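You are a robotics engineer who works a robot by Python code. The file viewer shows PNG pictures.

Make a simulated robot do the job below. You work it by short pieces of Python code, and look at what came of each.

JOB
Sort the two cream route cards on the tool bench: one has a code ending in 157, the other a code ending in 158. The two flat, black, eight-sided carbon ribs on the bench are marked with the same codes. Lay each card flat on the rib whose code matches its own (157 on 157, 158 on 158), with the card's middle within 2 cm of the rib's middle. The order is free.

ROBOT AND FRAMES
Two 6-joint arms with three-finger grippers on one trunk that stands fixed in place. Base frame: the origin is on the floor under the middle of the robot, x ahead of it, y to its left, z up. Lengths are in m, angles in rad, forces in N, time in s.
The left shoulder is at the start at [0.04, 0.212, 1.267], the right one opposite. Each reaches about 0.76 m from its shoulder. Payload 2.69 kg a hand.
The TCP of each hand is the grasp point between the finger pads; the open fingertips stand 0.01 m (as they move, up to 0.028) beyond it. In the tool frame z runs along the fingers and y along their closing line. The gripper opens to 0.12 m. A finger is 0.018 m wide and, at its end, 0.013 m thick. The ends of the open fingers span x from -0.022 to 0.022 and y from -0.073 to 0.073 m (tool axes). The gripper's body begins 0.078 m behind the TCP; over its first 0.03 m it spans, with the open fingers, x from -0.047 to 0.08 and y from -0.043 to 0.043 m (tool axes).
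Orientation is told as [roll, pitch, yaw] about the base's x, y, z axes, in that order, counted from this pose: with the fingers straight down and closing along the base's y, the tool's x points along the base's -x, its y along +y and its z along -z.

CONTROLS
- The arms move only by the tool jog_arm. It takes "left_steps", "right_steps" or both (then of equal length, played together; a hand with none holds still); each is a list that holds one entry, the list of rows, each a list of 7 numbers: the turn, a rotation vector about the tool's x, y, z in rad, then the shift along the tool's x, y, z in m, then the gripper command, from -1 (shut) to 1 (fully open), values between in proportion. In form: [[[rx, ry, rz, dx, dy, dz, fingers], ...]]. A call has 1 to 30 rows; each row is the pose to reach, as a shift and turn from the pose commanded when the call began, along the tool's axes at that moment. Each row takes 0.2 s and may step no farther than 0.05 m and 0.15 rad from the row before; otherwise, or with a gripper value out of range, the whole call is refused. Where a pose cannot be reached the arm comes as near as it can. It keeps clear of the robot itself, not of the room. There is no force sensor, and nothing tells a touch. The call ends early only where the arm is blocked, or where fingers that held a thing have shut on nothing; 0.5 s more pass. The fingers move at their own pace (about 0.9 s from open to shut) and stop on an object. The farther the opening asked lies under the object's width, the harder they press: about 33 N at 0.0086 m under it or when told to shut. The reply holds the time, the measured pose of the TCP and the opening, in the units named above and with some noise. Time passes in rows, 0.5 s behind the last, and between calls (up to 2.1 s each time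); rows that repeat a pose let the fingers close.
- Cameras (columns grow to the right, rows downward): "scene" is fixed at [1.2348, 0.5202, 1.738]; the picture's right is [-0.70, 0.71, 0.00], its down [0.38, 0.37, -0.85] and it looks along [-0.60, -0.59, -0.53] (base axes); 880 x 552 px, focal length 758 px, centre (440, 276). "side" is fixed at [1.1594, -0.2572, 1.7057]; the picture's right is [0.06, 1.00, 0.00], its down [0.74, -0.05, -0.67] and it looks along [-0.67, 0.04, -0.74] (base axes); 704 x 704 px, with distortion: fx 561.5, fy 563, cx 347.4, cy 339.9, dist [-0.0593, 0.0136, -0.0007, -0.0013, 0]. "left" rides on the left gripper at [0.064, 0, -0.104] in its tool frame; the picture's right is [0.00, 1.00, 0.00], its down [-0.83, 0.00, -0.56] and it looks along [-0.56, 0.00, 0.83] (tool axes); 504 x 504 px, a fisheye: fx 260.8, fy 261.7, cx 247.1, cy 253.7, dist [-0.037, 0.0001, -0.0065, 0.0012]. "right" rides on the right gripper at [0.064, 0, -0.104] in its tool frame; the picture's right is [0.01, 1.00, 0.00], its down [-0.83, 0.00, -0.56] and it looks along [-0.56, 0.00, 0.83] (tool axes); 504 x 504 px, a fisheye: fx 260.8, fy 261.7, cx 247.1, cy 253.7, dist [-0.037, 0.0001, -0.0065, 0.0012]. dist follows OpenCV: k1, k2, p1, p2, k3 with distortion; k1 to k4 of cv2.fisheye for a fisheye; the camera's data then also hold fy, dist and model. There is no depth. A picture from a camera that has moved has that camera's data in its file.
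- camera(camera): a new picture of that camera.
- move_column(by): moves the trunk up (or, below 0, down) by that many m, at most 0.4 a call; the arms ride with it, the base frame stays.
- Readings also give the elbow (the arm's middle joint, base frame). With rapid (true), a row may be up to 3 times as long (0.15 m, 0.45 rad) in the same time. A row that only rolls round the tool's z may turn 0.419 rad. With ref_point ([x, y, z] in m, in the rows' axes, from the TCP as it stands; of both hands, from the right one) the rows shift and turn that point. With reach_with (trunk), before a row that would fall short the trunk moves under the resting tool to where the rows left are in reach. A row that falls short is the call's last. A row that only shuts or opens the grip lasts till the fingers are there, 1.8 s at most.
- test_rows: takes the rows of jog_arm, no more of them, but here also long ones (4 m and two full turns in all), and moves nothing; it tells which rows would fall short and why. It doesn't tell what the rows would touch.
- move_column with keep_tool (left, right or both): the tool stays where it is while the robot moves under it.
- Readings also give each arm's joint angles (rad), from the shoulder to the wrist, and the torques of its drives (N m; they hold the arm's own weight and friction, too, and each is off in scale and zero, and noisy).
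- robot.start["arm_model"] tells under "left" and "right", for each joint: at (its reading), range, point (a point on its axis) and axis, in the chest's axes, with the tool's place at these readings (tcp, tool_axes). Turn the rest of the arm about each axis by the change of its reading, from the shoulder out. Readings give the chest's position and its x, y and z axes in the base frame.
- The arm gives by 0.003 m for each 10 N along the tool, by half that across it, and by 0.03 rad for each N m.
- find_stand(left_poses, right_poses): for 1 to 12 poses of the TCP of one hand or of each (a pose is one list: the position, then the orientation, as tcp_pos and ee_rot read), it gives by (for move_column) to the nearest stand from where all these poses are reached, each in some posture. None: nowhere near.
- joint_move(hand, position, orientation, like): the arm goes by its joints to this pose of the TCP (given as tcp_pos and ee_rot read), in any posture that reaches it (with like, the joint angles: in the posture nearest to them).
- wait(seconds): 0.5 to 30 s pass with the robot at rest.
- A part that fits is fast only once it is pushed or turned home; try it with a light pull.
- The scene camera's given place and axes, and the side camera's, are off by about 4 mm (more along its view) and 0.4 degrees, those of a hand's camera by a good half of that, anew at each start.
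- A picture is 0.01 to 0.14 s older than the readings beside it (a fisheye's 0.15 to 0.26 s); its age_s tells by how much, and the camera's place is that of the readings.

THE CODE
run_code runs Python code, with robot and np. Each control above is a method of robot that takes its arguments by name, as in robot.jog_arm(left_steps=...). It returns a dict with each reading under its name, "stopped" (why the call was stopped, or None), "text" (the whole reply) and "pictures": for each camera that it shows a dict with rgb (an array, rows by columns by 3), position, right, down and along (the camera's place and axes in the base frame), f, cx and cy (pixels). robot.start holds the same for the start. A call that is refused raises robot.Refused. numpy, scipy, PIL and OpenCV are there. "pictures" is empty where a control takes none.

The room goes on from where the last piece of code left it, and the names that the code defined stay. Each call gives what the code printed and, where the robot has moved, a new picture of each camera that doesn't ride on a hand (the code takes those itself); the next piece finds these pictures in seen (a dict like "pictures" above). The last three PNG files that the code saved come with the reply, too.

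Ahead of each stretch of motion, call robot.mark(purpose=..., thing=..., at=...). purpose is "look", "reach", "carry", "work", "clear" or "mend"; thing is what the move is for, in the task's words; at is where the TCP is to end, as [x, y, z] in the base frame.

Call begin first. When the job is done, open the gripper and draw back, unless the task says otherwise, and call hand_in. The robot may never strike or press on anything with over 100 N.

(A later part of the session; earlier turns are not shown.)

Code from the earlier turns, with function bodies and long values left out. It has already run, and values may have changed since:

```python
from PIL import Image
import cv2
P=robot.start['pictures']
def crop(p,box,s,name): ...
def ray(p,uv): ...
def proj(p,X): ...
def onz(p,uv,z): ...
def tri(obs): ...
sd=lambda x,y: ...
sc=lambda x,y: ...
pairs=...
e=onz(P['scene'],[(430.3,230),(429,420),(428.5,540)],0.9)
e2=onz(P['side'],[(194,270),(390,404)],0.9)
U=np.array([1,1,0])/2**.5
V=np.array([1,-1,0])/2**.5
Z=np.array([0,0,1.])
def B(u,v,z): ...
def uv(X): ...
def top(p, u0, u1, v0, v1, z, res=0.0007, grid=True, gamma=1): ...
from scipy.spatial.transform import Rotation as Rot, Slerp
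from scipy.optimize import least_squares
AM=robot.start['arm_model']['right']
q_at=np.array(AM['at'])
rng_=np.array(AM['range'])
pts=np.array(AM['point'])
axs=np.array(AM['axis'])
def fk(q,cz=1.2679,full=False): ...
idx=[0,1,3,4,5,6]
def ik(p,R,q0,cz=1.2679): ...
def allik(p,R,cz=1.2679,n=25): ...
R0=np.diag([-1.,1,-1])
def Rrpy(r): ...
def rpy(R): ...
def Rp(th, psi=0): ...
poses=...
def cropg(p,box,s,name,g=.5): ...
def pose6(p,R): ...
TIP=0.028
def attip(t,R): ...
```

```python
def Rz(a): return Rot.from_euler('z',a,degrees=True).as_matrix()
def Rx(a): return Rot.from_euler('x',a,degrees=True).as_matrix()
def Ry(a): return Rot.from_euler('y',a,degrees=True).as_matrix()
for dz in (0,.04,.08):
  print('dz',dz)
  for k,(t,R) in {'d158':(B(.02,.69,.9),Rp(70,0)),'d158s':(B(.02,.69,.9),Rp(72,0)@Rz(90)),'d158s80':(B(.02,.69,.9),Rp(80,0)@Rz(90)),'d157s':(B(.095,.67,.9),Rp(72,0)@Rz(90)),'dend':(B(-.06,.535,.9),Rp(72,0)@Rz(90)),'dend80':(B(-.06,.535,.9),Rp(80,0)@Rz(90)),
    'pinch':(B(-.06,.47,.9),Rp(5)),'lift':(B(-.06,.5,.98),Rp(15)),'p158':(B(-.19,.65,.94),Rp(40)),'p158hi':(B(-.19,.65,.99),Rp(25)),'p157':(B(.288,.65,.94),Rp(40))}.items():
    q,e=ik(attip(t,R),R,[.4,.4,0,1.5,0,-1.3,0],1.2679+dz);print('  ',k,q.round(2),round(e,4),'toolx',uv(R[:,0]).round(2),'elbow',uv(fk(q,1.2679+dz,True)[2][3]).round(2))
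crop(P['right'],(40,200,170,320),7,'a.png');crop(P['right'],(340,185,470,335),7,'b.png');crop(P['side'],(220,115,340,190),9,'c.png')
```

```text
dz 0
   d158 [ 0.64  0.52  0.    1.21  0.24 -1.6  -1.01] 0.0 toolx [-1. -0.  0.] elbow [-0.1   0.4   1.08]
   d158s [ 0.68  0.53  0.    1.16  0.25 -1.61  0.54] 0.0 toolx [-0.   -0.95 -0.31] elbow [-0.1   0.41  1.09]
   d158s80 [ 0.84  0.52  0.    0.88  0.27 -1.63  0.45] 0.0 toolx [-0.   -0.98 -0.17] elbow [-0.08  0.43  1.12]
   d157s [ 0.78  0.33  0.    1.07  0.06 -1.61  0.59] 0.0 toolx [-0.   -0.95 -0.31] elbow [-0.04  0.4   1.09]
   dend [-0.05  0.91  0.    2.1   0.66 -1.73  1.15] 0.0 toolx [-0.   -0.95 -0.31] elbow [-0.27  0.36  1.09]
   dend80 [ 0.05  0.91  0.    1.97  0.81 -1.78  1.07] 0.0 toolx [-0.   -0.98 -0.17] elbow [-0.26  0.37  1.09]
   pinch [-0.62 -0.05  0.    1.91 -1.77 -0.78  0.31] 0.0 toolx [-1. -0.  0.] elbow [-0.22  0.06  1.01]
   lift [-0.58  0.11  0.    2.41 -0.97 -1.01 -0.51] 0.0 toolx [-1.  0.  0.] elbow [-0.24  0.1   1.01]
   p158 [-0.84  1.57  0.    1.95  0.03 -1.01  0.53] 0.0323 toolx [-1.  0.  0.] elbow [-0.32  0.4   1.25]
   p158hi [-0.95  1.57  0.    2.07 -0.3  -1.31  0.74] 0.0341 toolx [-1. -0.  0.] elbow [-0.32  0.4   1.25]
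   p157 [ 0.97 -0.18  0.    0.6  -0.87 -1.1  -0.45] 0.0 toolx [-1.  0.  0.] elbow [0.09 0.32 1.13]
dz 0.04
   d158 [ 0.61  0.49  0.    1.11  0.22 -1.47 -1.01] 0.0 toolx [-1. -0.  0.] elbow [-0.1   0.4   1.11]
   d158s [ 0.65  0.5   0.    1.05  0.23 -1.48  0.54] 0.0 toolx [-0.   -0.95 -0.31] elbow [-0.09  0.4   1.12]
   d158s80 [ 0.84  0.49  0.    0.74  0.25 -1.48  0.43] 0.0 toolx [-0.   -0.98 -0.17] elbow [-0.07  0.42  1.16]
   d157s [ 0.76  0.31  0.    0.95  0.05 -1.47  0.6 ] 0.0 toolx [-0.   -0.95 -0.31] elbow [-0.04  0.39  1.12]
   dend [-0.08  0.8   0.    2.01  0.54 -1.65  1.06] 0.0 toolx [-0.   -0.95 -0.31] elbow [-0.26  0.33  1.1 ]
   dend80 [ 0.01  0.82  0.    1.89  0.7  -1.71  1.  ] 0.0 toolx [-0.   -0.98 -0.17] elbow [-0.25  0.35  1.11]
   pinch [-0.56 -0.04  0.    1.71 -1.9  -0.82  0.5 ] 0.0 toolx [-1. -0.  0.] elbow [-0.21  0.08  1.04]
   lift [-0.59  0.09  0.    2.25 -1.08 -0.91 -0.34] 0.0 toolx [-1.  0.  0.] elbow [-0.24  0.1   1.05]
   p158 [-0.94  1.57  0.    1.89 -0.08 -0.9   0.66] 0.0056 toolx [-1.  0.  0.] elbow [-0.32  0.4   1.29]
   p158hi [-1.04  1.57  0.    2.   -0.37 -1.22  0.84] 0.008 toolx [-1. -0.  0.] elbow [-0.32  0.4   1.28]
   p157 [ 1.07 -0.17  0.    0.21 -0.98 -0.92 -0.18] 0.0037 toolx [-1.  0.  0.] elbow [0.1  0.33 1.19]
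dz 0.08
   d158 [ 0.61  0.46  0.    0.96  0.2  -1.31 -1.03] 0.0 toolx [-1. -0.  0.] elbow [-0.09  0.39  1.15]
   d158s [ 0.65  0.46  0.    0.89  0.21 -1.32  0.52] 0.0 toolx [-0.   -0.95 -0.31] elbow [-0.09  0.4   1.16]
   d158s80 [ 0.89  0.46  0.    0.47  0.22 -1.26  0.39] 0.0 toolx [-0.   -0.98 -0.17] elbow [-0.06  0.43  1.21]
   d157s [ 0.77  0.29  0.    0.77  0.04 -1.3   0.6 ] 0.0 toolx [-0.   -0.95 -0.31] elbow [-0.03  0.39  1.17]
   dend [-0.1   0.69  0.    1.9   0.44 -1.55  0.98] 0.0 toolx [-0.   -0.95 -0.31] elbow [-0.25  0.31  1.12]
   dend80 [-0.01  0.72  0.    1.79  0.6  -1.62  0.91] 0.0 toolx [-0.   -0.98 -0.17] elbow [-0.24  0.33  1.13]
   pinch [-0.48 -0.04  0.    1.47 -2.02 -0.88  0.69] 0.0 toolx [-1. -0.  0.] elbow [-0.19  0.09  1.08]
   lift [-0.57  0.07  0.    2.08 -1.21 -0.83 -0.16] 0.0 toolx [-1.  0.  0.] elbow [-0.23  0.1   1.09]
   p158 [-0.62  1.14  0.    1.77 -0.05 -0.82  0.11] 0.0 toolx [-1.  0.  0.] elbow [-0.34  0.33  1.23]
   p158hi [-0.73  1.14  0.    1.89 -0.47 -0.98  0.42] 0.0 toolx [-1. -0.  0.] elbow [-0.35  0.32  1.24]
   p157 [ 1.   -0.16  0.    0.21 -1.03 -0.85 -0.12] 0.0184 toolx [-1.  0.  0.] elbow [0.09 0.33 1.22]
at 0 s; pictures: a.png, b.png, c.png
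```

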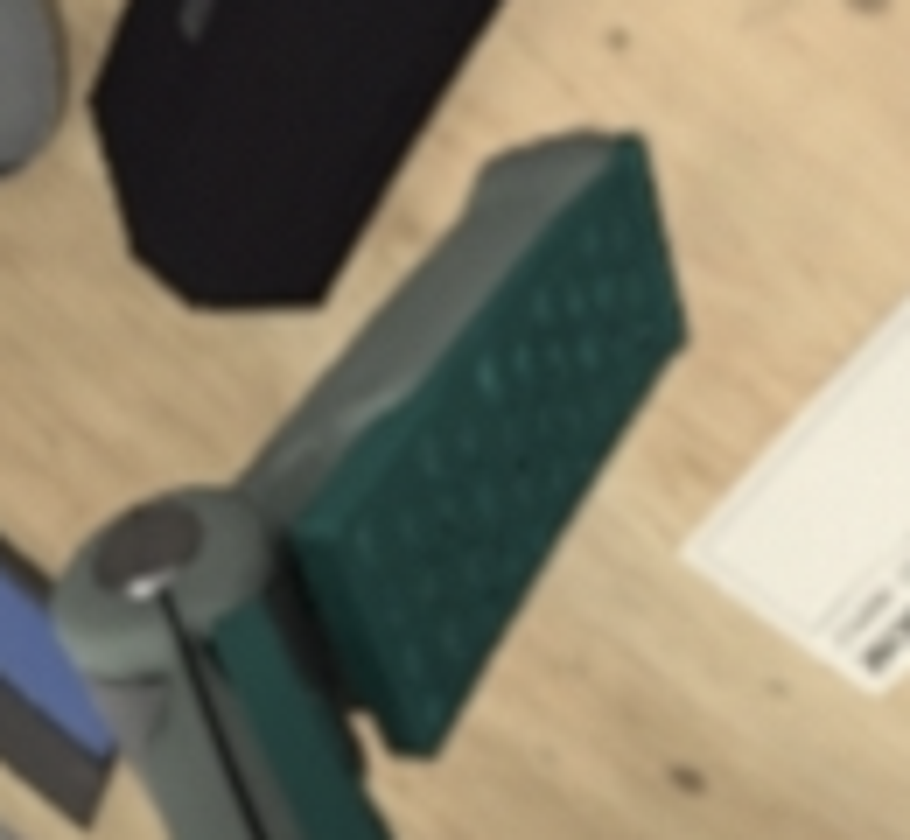

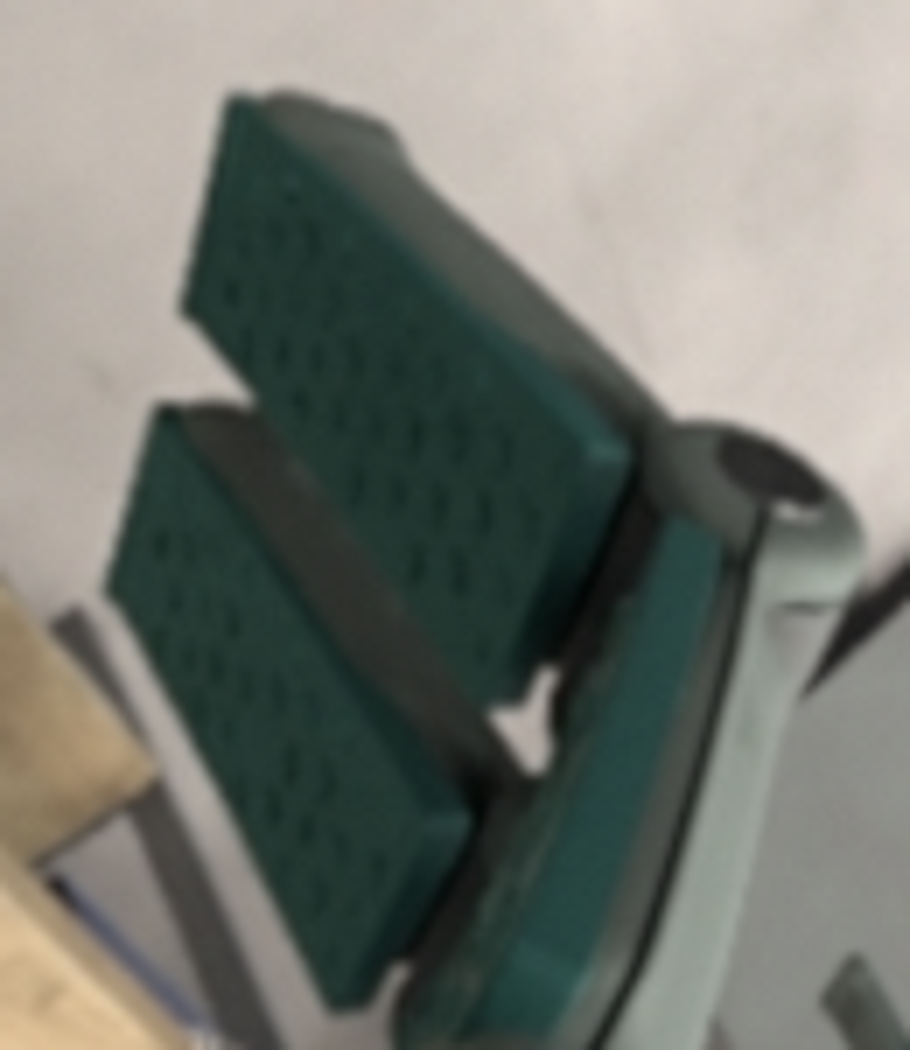

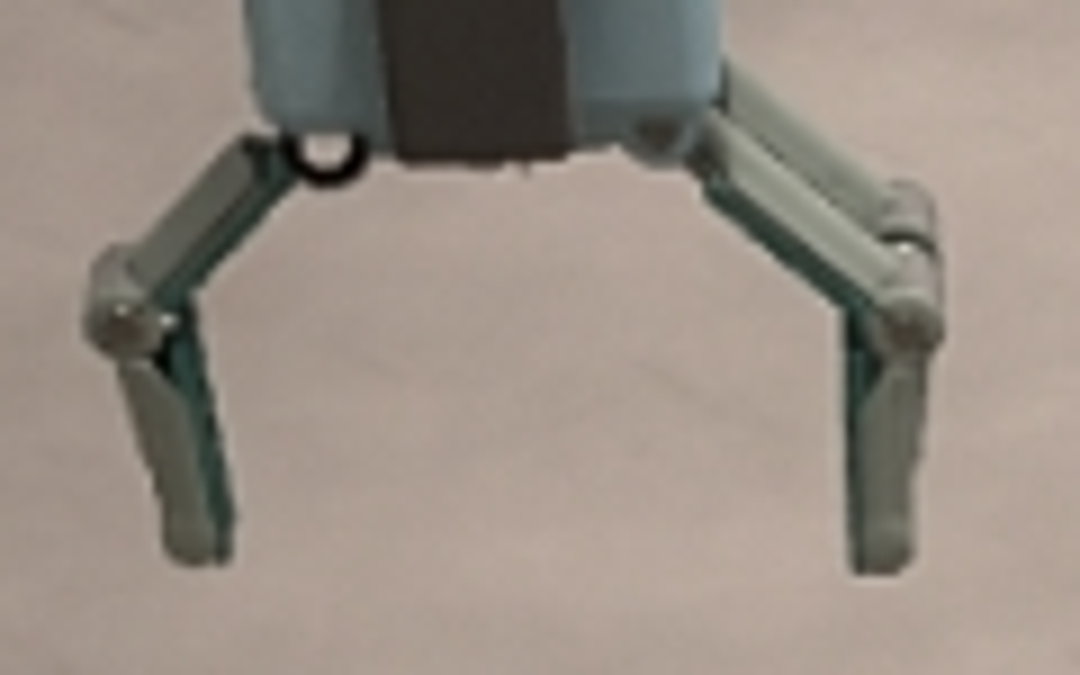

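```python
TIP=0.025
Rd=Rp(74,0)@Rz(90)@Rx(-5)
print('tool axes in uvz',uv(Rd.T))
CP=np.array([0.022,0.0,TIP])   # pad corner that touches
pre=B(.022,.672,.99)-Rd@CP
q,e=ik(pre,Rd,[.65,.46,0,.9,.2,-1.3,.5],1.3479);print(q,e)
def show(r):
    print('t',r['t'],'stopped',r['stopped'],'tcp uvz',uv(r['right_tcp_pos']),'rot',np.array(r['right_ee_rot']),'w',r['right_width'])
    print('  q',r['right_joint angles'],'tq',r['right_joint torques'],'chest',r['chest position'])
robot.mark(purpose='reach',thing='route card 158',at=[float(x) for x in B(.022,.69,.9)-Rd@CP])
r=robot.move_column(by=0.08);show(r)
r=robot.joint_move(hand='right',position=[float(x) for x in pre],orientation=[float(x) for x in rpy(Rd)],like=[float(x) for x in q]);show(r)
pc,Rc=pre.copy(),Rd.copy();gc=1.0
print(uv(pre),rpy(Rd))
def cam(n='right'):
    global last
    last=robot.camera(camera=n);return last['pictures'][n]
h1=cam();print(last['text'])
crop(h1,(0,0,504,504),2,'a.png')
Image.fromarray(top(h1,-.3,.4,.45,.9,.9,.0006,gamma=.6)).save('b.png')
```

```text
tool axes in uvz [[-0.     -0.9613 -0.2756]
 [ 0.9962 -0.024   0.0838]
 [ 0.0872  0.2746 -0.9576]]
[ 0.6996  0.5828  0.      1.1398  0.3936 -1.6099  0.5159] 8.224234645138194e-09
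t 1.5 stopped None tcp uvz [-0.0429  0.4206  1.2647] rot [0.002 0.001 0.002] w 0.1199
  q [0.054, 2.398, 0.0, 2.224, 2.311, -1.157, 0.464] tq [5.22, 6.88, 0.86, -3.77, 0.12, -0.09, -0.17] chest [0.0007, -0.0006, 1.3484]
t 4.5 stopped None tcp uvz [0.0203 0.6861 1.0189] rot [ 0.087 -0.276 -0.789] w 0.1199
  q [0.7, 0.581, 0.0, 1.134, 0.393, -1.607, 0.517] tq [11.93, 6.76, 0.87, 4.52, 0.06, 0.44, -0.12] chest [0.0005, 0.0003, 1.3485]
[0.0198 0.6863 1.02  ] [ 0.0873 -0.2793 -0.7854]
taken
at 4 s; pictures: scene, side, a.png, b.png
```

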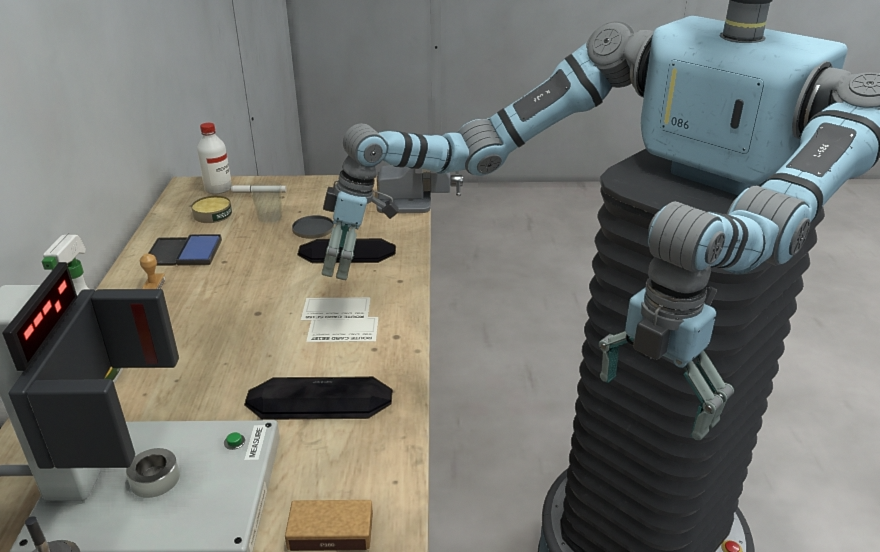

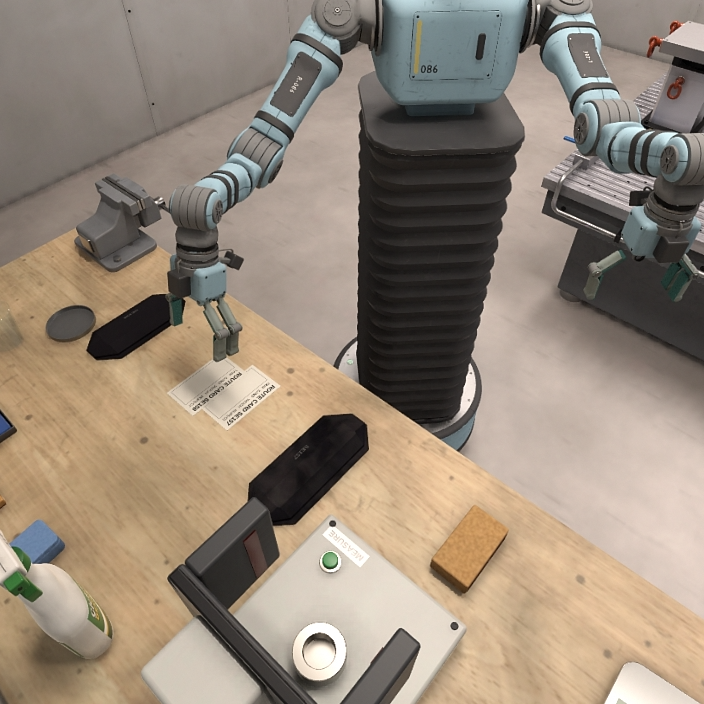

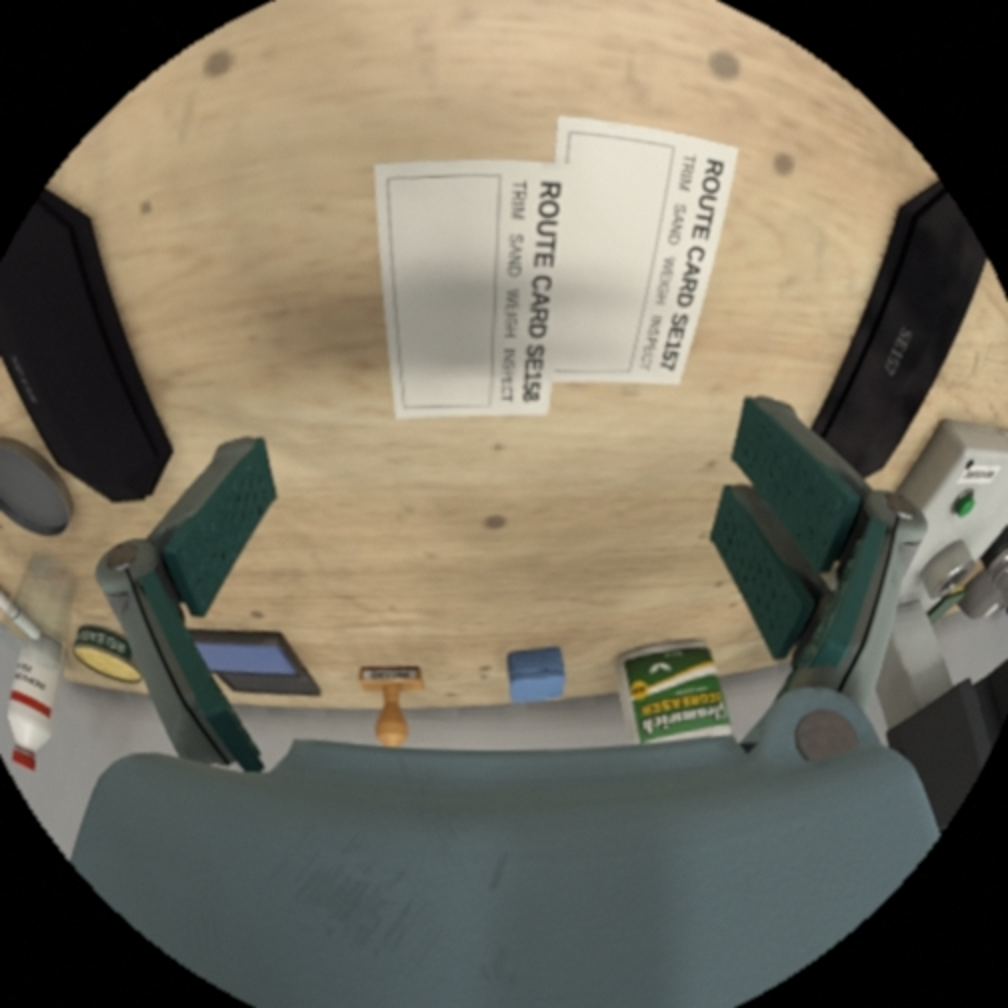

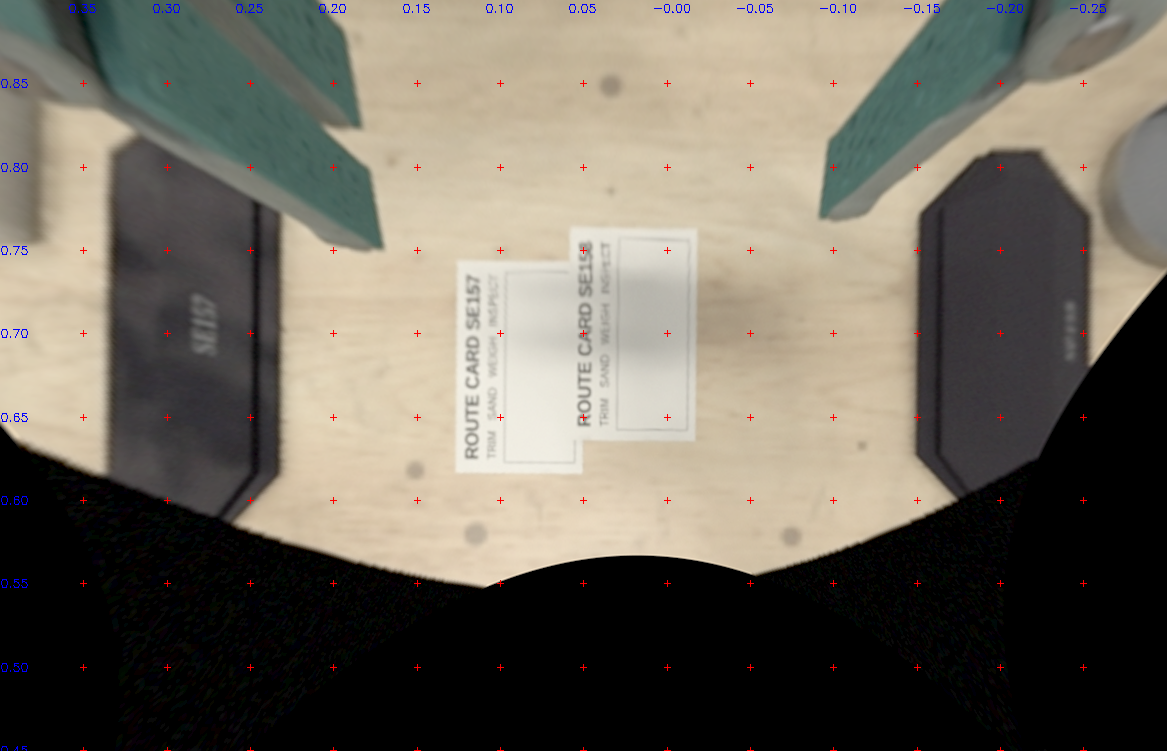

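```python
from scipy.interpolate import CubicSpline, PchipInterpolator
def torows(L):
    return [[float(x) for x in np.r_[Rot.from_matrix(Rc.T@R).as_rotvec(),Rc.T@(p-pc),np.clip(g,-1,1)]] for p,R,g in L]
def steps(L):
    a,b=pc,Rc;m=[]
    for p,R,g in L:
        m.append((np.linalg.norm(p-a),Rot.from_matrix(b.T@R).magnitude()));a,b=p,R
    return np.array(m).max(0)
def path(W,n,ref=np.zeros(3),ease=.6):
    # W: list of (s, ref position, R, grip), s in (0,1]
    s=np.array([0]+[w[0] for w in W]);Ps=np.array([pc+Rc@ref]+[w[1] for w in W]);Rs=[Rc]+[w[2] for w in W];G=[gc]+[w[3] for w in W]
    rv=np.array([Rot.from_matrix(R@Rs[-1].T).as_rotvec() for R in Rs])
    fp=PchipInterpolator(s,uv(Ps));fr=PchipInterpolator(s,uv(rv))
    L=[]
    for i in range(1,n+1):
        t=i/n;t=(1-ease)*t+ease*(3*t*t-2*t**3)
        R=Rot.from_rotvec(B(*fr(t))).as_matrix()@Rs[-1]
        L.append((B(*fp(t))-R@ref,R,float(np.interp(t,s,G))))
    return L
def test(L):
    print('max step',steps(L));print(robot.test_rows(right_steps=[torows(L)])['text'])
def go(L):
    global pc,Rc,gc,r
    r=robot.jog_arm(right_steps=[torows(L)]);pc,Rc,gc=L[-1][0].copy(),L[-1][1].copy(),L[-1][2]
    show(r);print('  cmd uvz',uv(pc),rpy(Rc));return r
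L=path([(1,B(.018,.69,.909),Rd,-1)],6,CP);L=[(p,R,-1.) for p,R,g in L]
test(L);go(L);print(r['text'])
h2=cam();crop(h2,(0,0,504,504),2,'a.png');crop(h2,(200,150,300,250),10,'b.png')
s2=cam('scene');crop(s2,(300,250,380,330),12,'c.png')
```

```text
max step [0.0175 0.    ]
every row is in reach
t 6.2 stopped None tcp uvz [0.0172 0.7042 0.9382] rot [ 0.088 -0.279 -0.784] w 0.0
  q [0.775, 0.517, 0.0, 0.681, 0.335, -1.237, 0.384] tq [12.71, 5.55, 0.97, 4.43, 0.05, 0.38, -0.16] chest [0.0004, 0.0004, 1.3485]
  cmd uvz [0.0158 0.7043 0.939 ] [ 0.0873 -0.2793 -0.7854]
t: 6.2
left_tcp_pos: [0.5524, 0.2122, 1.1298]
left_ee_rot: [-0.001, 0.002, 0.0]
left_width: 0.1199
left_joint angles: [1.218, 0.0, 0.0, 0.787, 0.0, -2.007, 0.0]
left_joint torques: [17.74, -0.5, 0.25, 4.75, -0.11, -0.01, -0.06]
left_elbow: [0.3222, 0.2156, 1.2713]
right_tcp_pos: [0.5101, -0.4858, 0.9382]
right_ee_rot: [0.088, -0.279, -0.784]
right_width: 0.0
right_joint angles: [0.775, 0.517, 0.0, 0.681, 0.335, -1.237, 0.384]
right_joint torques: [12.71, 5.55, 0.97, 4.43, 0.05, 0.38, -0.16]
right_elbow: [0.2371, -0.3554, 1.1878]
right joints allow a turn about the tool's z of: [2.618, -3.316]
trunk travel left (down, up): [-0.474, 0.023]
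chest position: [0.0004, 0.0004, 1.3485]
chest axes: [[1.0, 0.0, -0.0001], [0.0, 1.0, 0.0001], [0.0001, -0.0001, 1.0]]
at 6 s; pictures: scene, side, a.png, b.png, c.png
```

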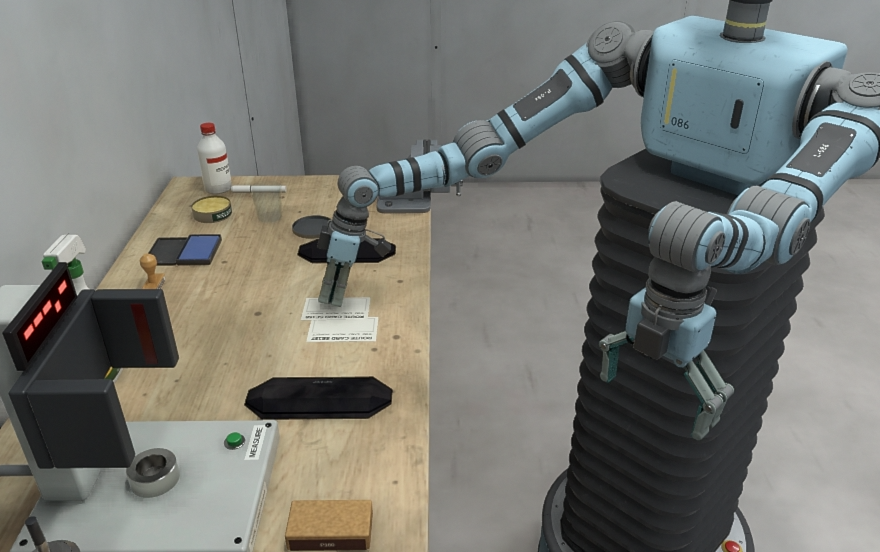

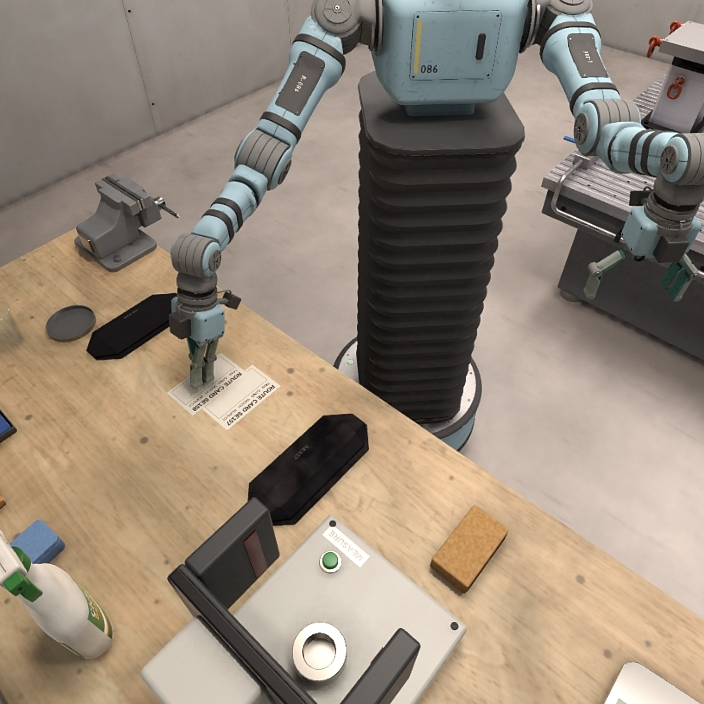

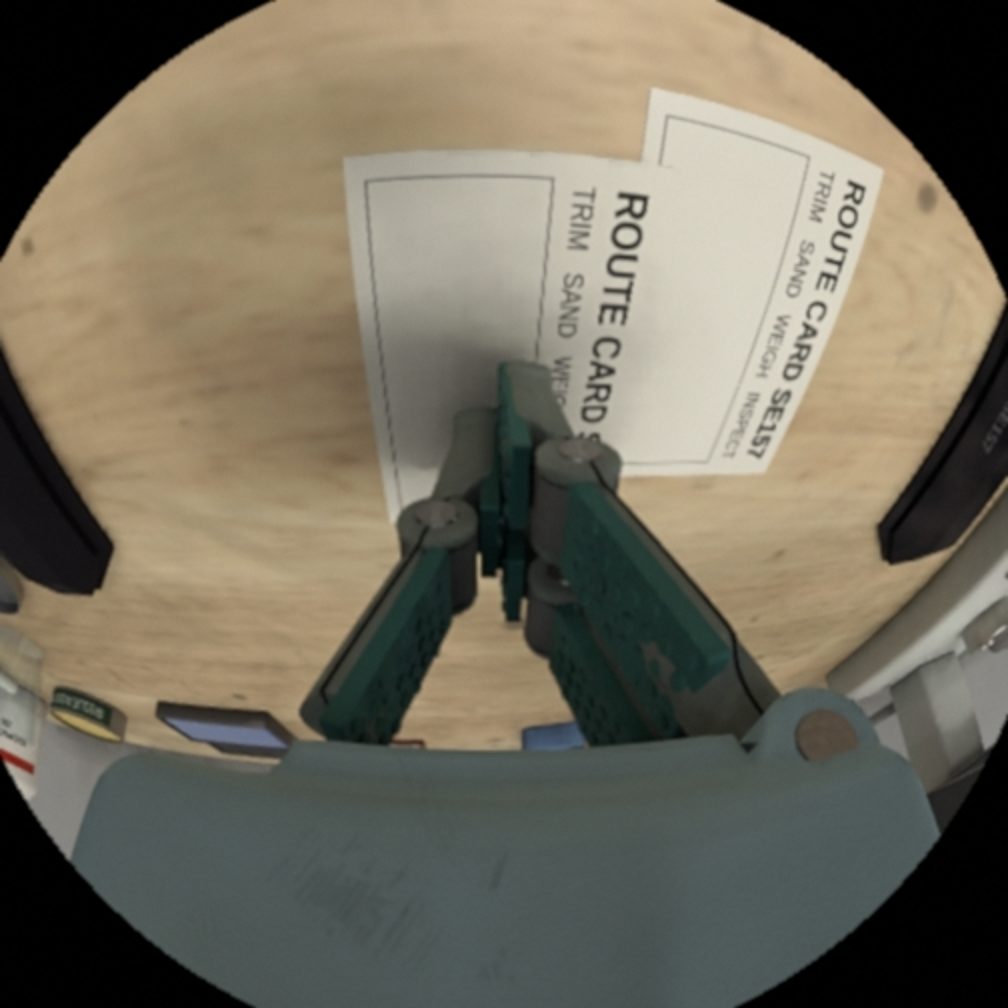

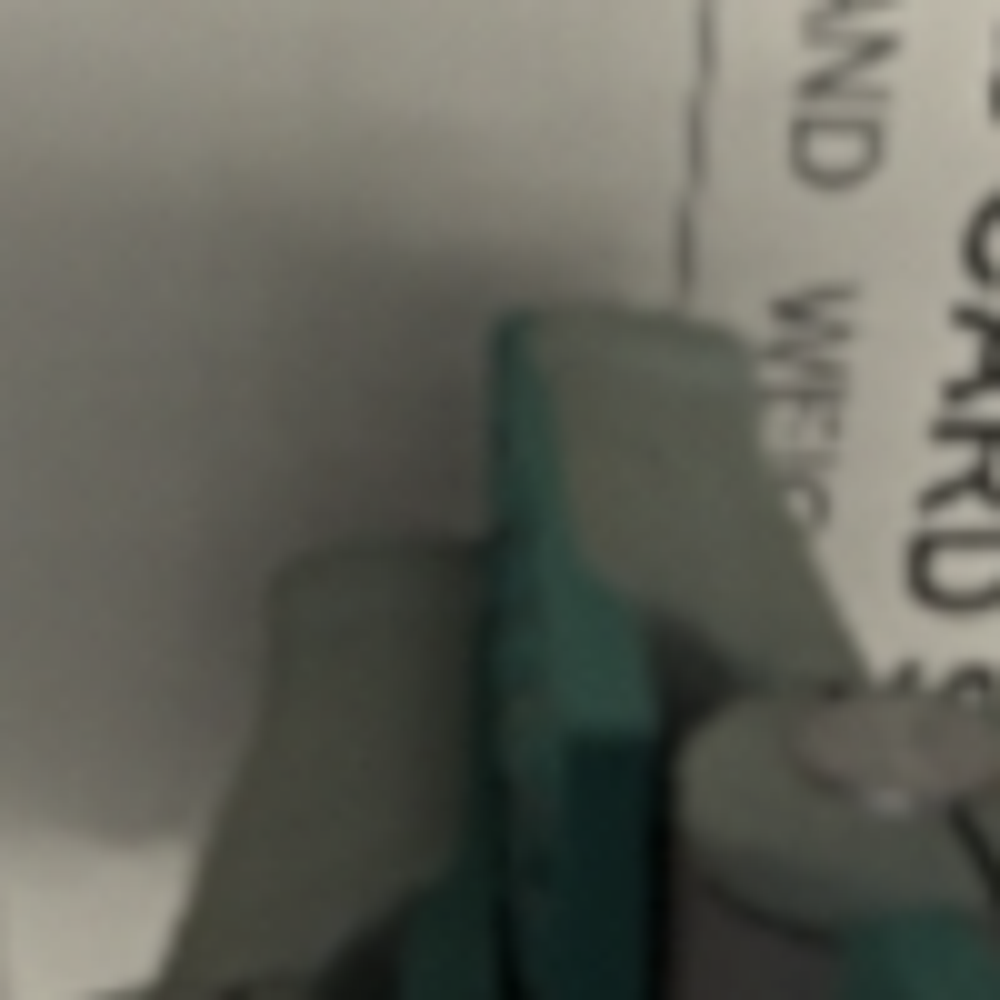

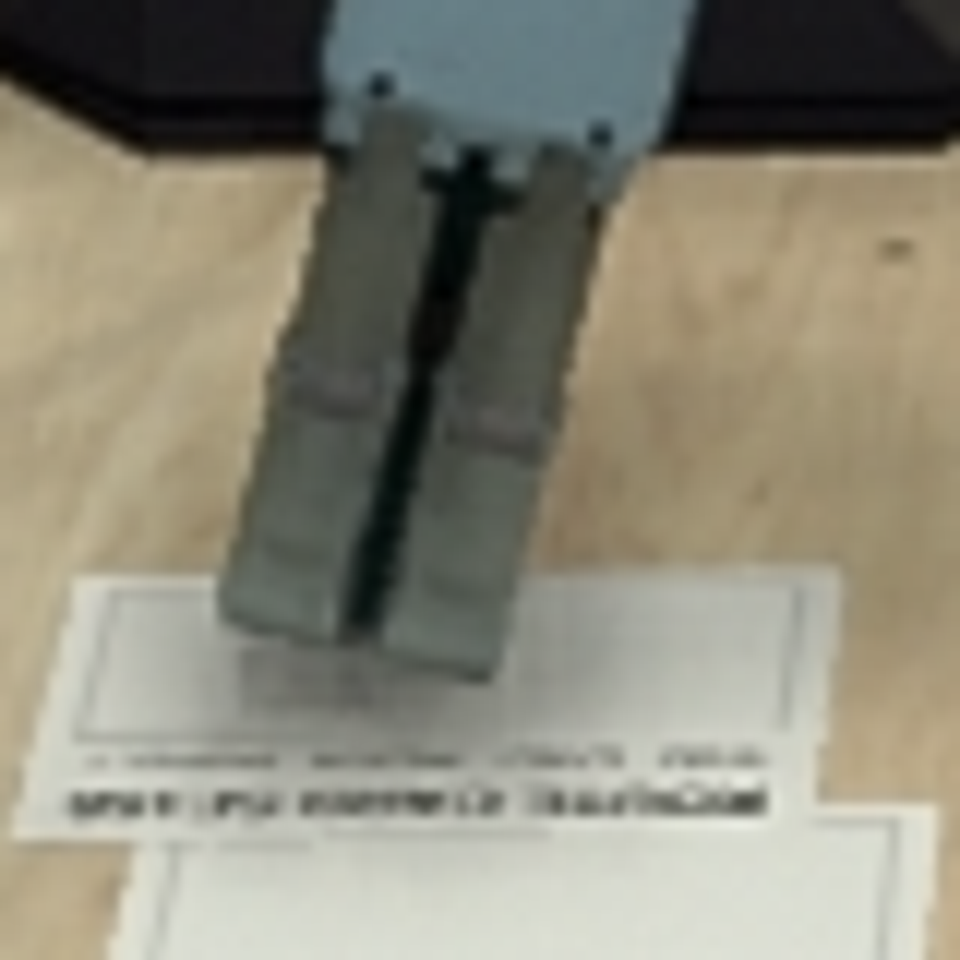

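```python
def cp(x,y,s,o=(0,0)): return ((x+.5)/s-.5+o[0],(y+.5)/s-.5+o[1])
def adj(p,d):
    M=np.stack([p['right'],p['down'],p['along']],1);M2=M@Rot.from_rotvec(d[3:]).as_matrix()
    o=dict(p);o['position']=p['position']+M@d[:3];o['right'],o['down'],o['along']=M2.T;return o
# nominal camera in tool frame
def intool(p,pos,rot):
    R=Rrpy(rot);o=dict(p);o['position']=R.T@(p['position']-pos)
    for k in('right','down','along'):o[k]=R.T@p[k]
    return o
ct=intool(h2,np.array(r['right_tcp_pos']),r['right_ee_rot']);print({k:v for k,v in ct.items() if k!='rgb'})
print(last.keys())
fing=[((.009,-.06,.01),cp(640,135,7,(40,200))),((-.009,-.06,.01),cp(690,338,7,(40,200))),((.022,.06,.01),cp(228,95,7,(340,185))),((.004,.06,.01),cp(182,308,7,(340,185))),((-.004,.06,.01),cp(157,406,7,(340,185))),((-.022,.06,.01),cp(104,592,7,(340,185)))]
names=['158a','158b','158c','157a','157d','157c','knot1','knot2','knot3']
obs=[]
for k in names: obs+= [('side',P['side'],k,pairs[k][0]),('scene',P['scene'],k,pairs[k][1])]
for k,xy in {'158a':(375,165),'158b':(396,418),'158c':(548,414),'157a':(560,116),'157d':(738,149),'157c':(680,384),'knot1':(724,65),'knot2':(783,164)}.items(): obs.append(('right',h1,k,cp(*xy,2)))
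for k,xy in {'158a':(344,157),'157a':(651,88),'157d':(883,169),'157c':(767,473),'knot2':(927,197)}.items(): obs.append(('right',h2,k,cp(*xy,2)))
for k,(x,y) in {'158a':(650,391),'158b':(652,231),'158c':(556,231),'157a':(566,416),'157d':(471,415),'157c':(472,255),'knot1':(486,462),'knot2':(440,414)}.items(): obs.append(('right',P['right'],k,proj(P['right'],B(.5-x*.0008,.95-y*.0008,.9))))
X0=np.array([uv(onz(P['side'],pairs[k][0],.9))[:2] for k in names])
def res(x):
    D={'right':x[:6],'side':x[6:12],'scene':x[12:18]};zt,tip,t0=x[18:21];X=x[21:].reshape(-1,2);o=[]
    for c,p,k,px in obs:o+=list((proj(adj(p,D[c]),B(*X[names.index(k)],zt))-px)/(.8 if c=='right' else .4))
    c=adj(ct,D['right'])
    for X3,px in fing:o+=list((proj(c,np.array(X3)+[0,0,t0])-px)/1.)
    o+=list((proj(c,(.022,0,tip))-cp(493,313,10,(200,150)))/.7)
    o+=list(x[:3]/.0025)+list(x[3:6]/.004)+list(x[6:9]/.004)+list(x[9:12]/.007)+list(x[12:15]/.004)+list(x[15:18]/.007)+[t0/.0004,(tip-.025)/.003]
    return np.array(o)
s=least_squares(res,np.r_[np.zeros(18),.9,.025,0,X0.ravel()],x_scale=.001)
sig=np.sqrt(np.diag(np.linalg.inv(s.jac.T@s.jac)))
print(s.cost,s.x[:18].reshape(3,6),s.x[18:21],sig[18:21]);print(dict(zip(names,s.x[21:].reshape(-1,2))))
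D={'right':s.x[:6],'side':s.x[6:12],'scene':s.x[12:18]}
Rm=Rrpy(r['right_ee_rot']);pm=np.array(r['right_tcp_pos'])
for tp in(.022,.025,.028): print(tp,(proj(adj(s2,D['scene']),[pm+Rm@[.022,.008,tp],pm+Rm@[-.022,.008,tp]])+.5-[300,250])*12)
```

```text
{'position': array([ 0.063 , -0.0018, -0.1038]), 'right': array([0.0019, 0.9999, 0.0016]), 'down': array([-0.8314,  0.0025, -0.5557]), 'along': array([-0.5557, -0.0002,  0.8314]), 'f': 260.8, 'cx': 247.1, 'cy': 253.7, 'fy': 261.7, 'dist': array([-0.037 ,  0.0001, -0.0065,  0.0012]), 'model': 'fisheye', 'age_s': 0.197}
dict_keys(['stopped', 'text', 'taken', 'pictures'])
11.473818596591794 [[ 0.0002 -0.0012  0.003  -0.0022  0.0044 -0.0058]
 [-0.0016  0.0001  0.0002 -0.0008 -0.0044  0.0019]
 [-0.0007 -0.0004 -0.0007 -0.0004 -0.0018  0.0009]] [ 0.8969  0.0244 -0.0001] [0.0008 0.0013 0.0004]
{'158a': array([-0.0163,  0.6379]), '158b': array([-0.0163,  0.7658]), '158c': array([0.0599, 0.7657]), '157a': array([0.0514, 0.6177]), '157d': array([0.1273, 0.6178]), '157c': array([0.128, 0.745]), 'knot1': array([0.115, 0.581]), 'knot2': array([0.1517, 0.6188]), 'knot3': array([0.0364, 0.7888])}
0.022 [[506.4034 647.5506]
 [237.3292 586.7967]]
0.025 [[502.3967 663.2188]
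 [233.5441 602.5913]]
0.028 [[498.3972 678.8593]
 [229.7657 618.3577]]
at 6 s; pictures: none, as the robot has not moved
```

```python
L=path([(1,B(.018,.689,.8985),Rd,-1)],3,CP);go(L)
h3=cam();crop(h3,(0,0,504,504),2,'a.png')
s3=cam('scene');crop(s3,(300,250,380,330),12,'c.png')
```

```text
t 7.1 stopped None tcp uvz [0.0161 0.7035 0.9312] rot [ 0.089 -0.281 -0.785] w 0.0
  q [0.784, 0.511, 0.0, 0.63, 0.333, -1.194, 0.37] tq [9.83, 5.51, 0.87, 2.97, -0.02, -0.14, -0.16] chest [-0.0005, 0.0025, 1.3486]
  cmd uvz [0.0158 0.7033 0.9285] [ 0.0873 -0.2793 -0.7854]
at 7 s; pictures: scene, side, a.png, c.png
```

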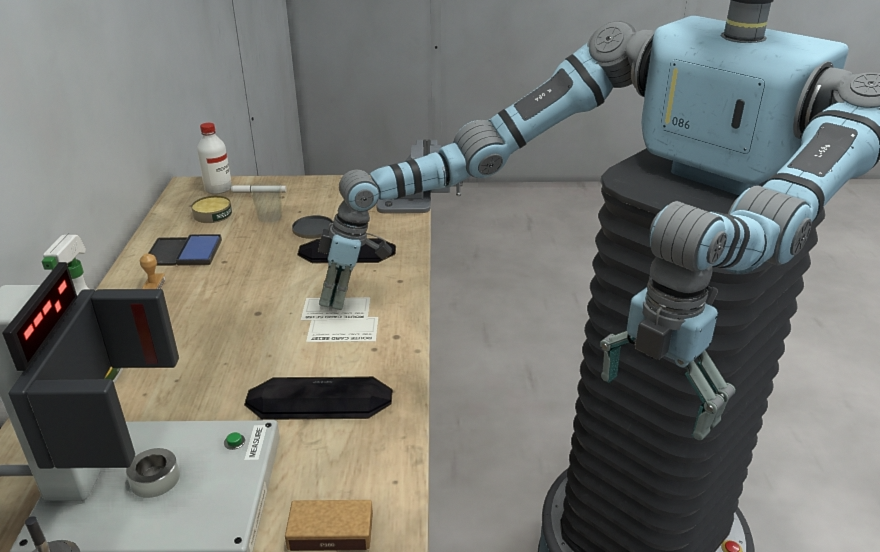

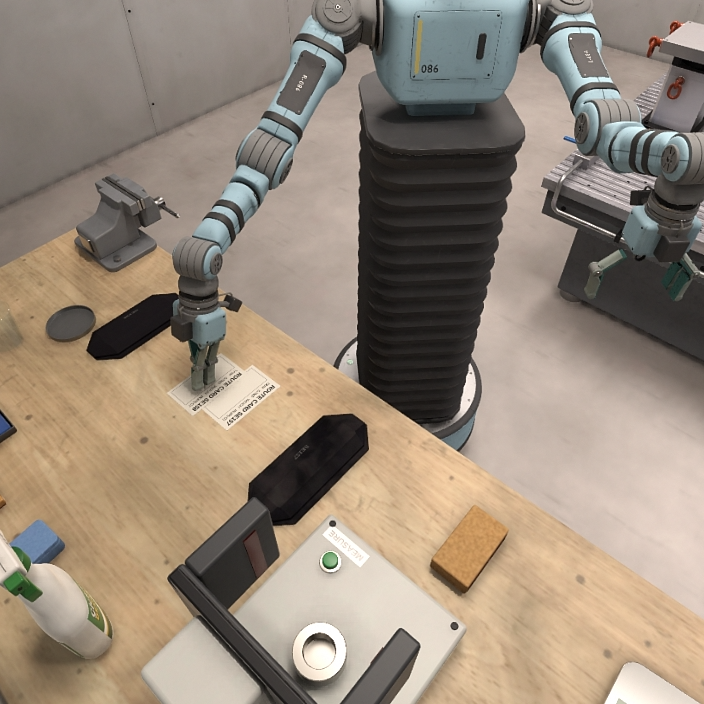

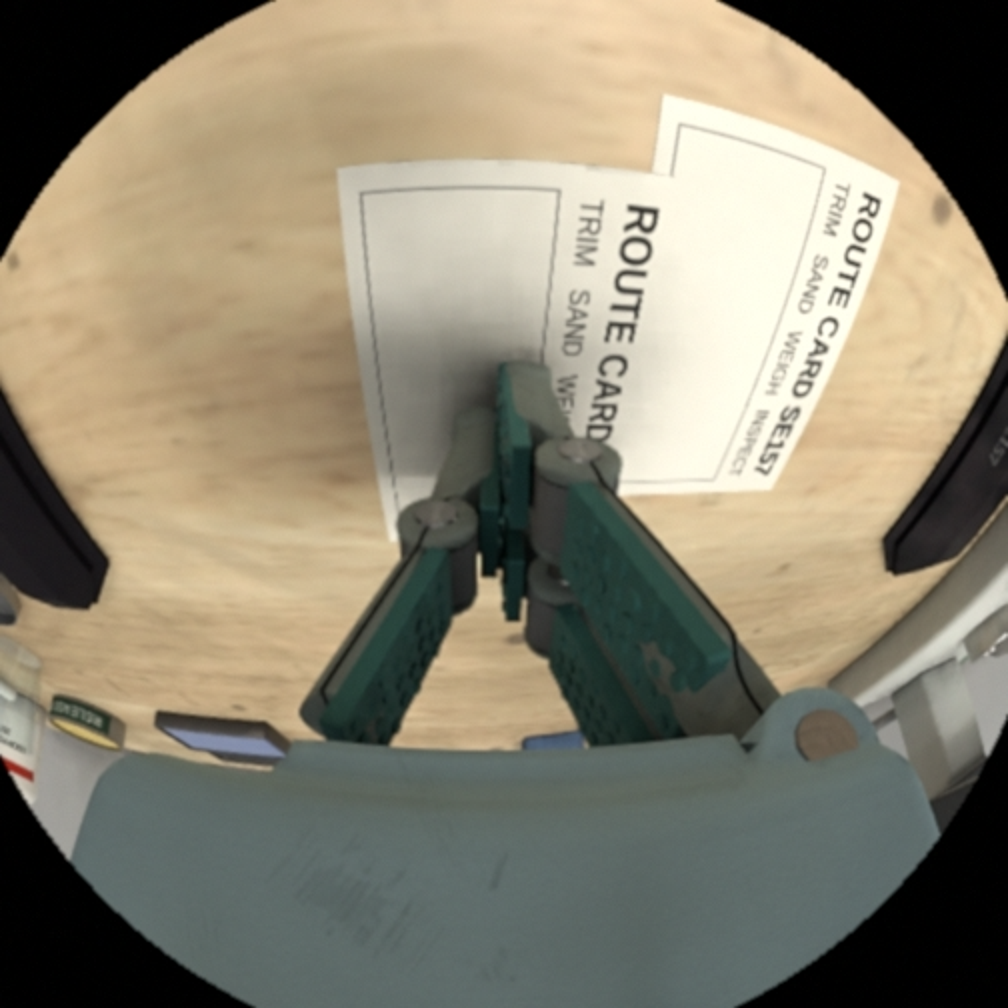

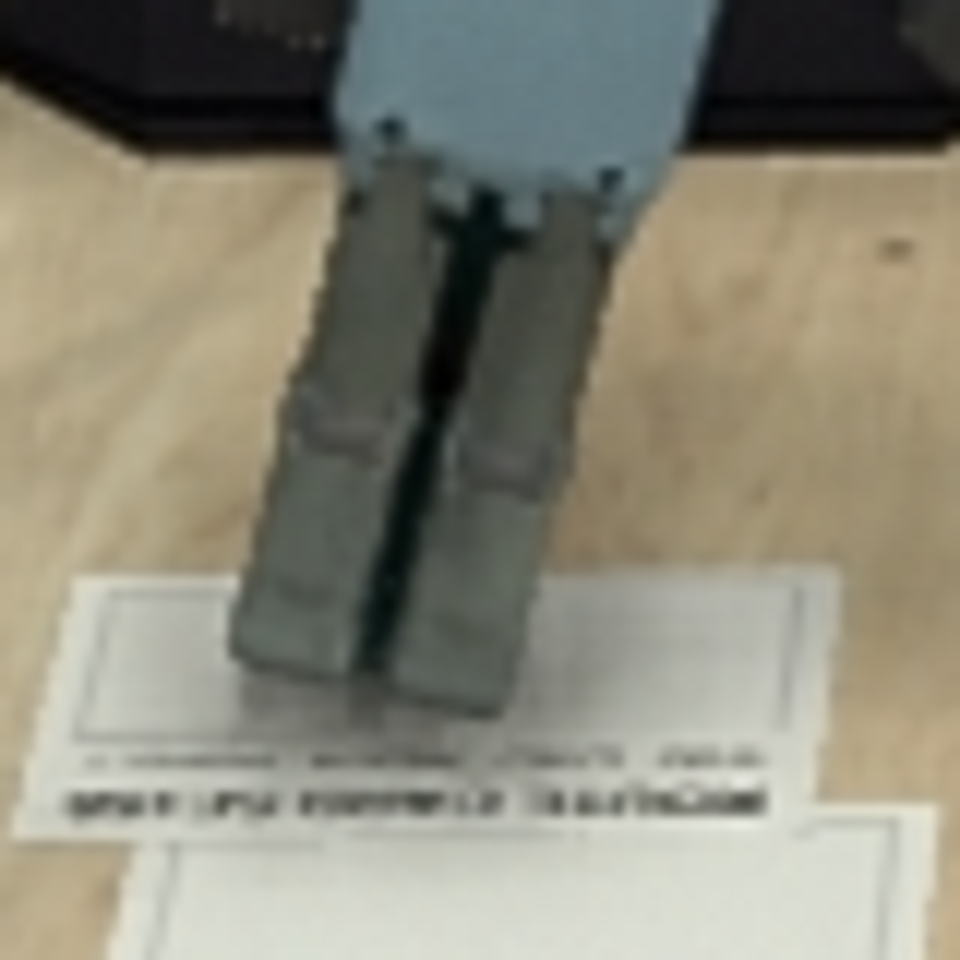

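```python
end=B(-.062,.532,.899)
robot.mark(purpose='work',thing='route card 158',at=[float(x) for x in end-Rd@CP])
L=path([(1,B(-.017,.639,.899),Rd,-1)],6,CP);go(L)
h4=cam();crop(h4,(0,0,504,504),2,'a.png')
Image.fromarray(top(adj(h4,D['right']),-.2,.2,.45,.8,.898,.0005)).save('b.png')
```

```text
t 8.6 stopped None tcp uvz [-0.0186  0.653   0.9306] rot [ 0.091 -0.284 -0.788] w 0.0
  q [0.408, 0.618, 0.0, 1.206, 0.483, -1.388, 0.569] tq [8.3, 7.16, 0.9, 2.69, -0.31, -0.07, -0.21] chest [-0.0007, -0.0001, 1.3491]
  cmd uvz [-0.0192  0.6533  0.929 ] [ 0.0873 -0.2793 -0.7854]
at 9 s; pictures: scene, side, a.png, b.png
```

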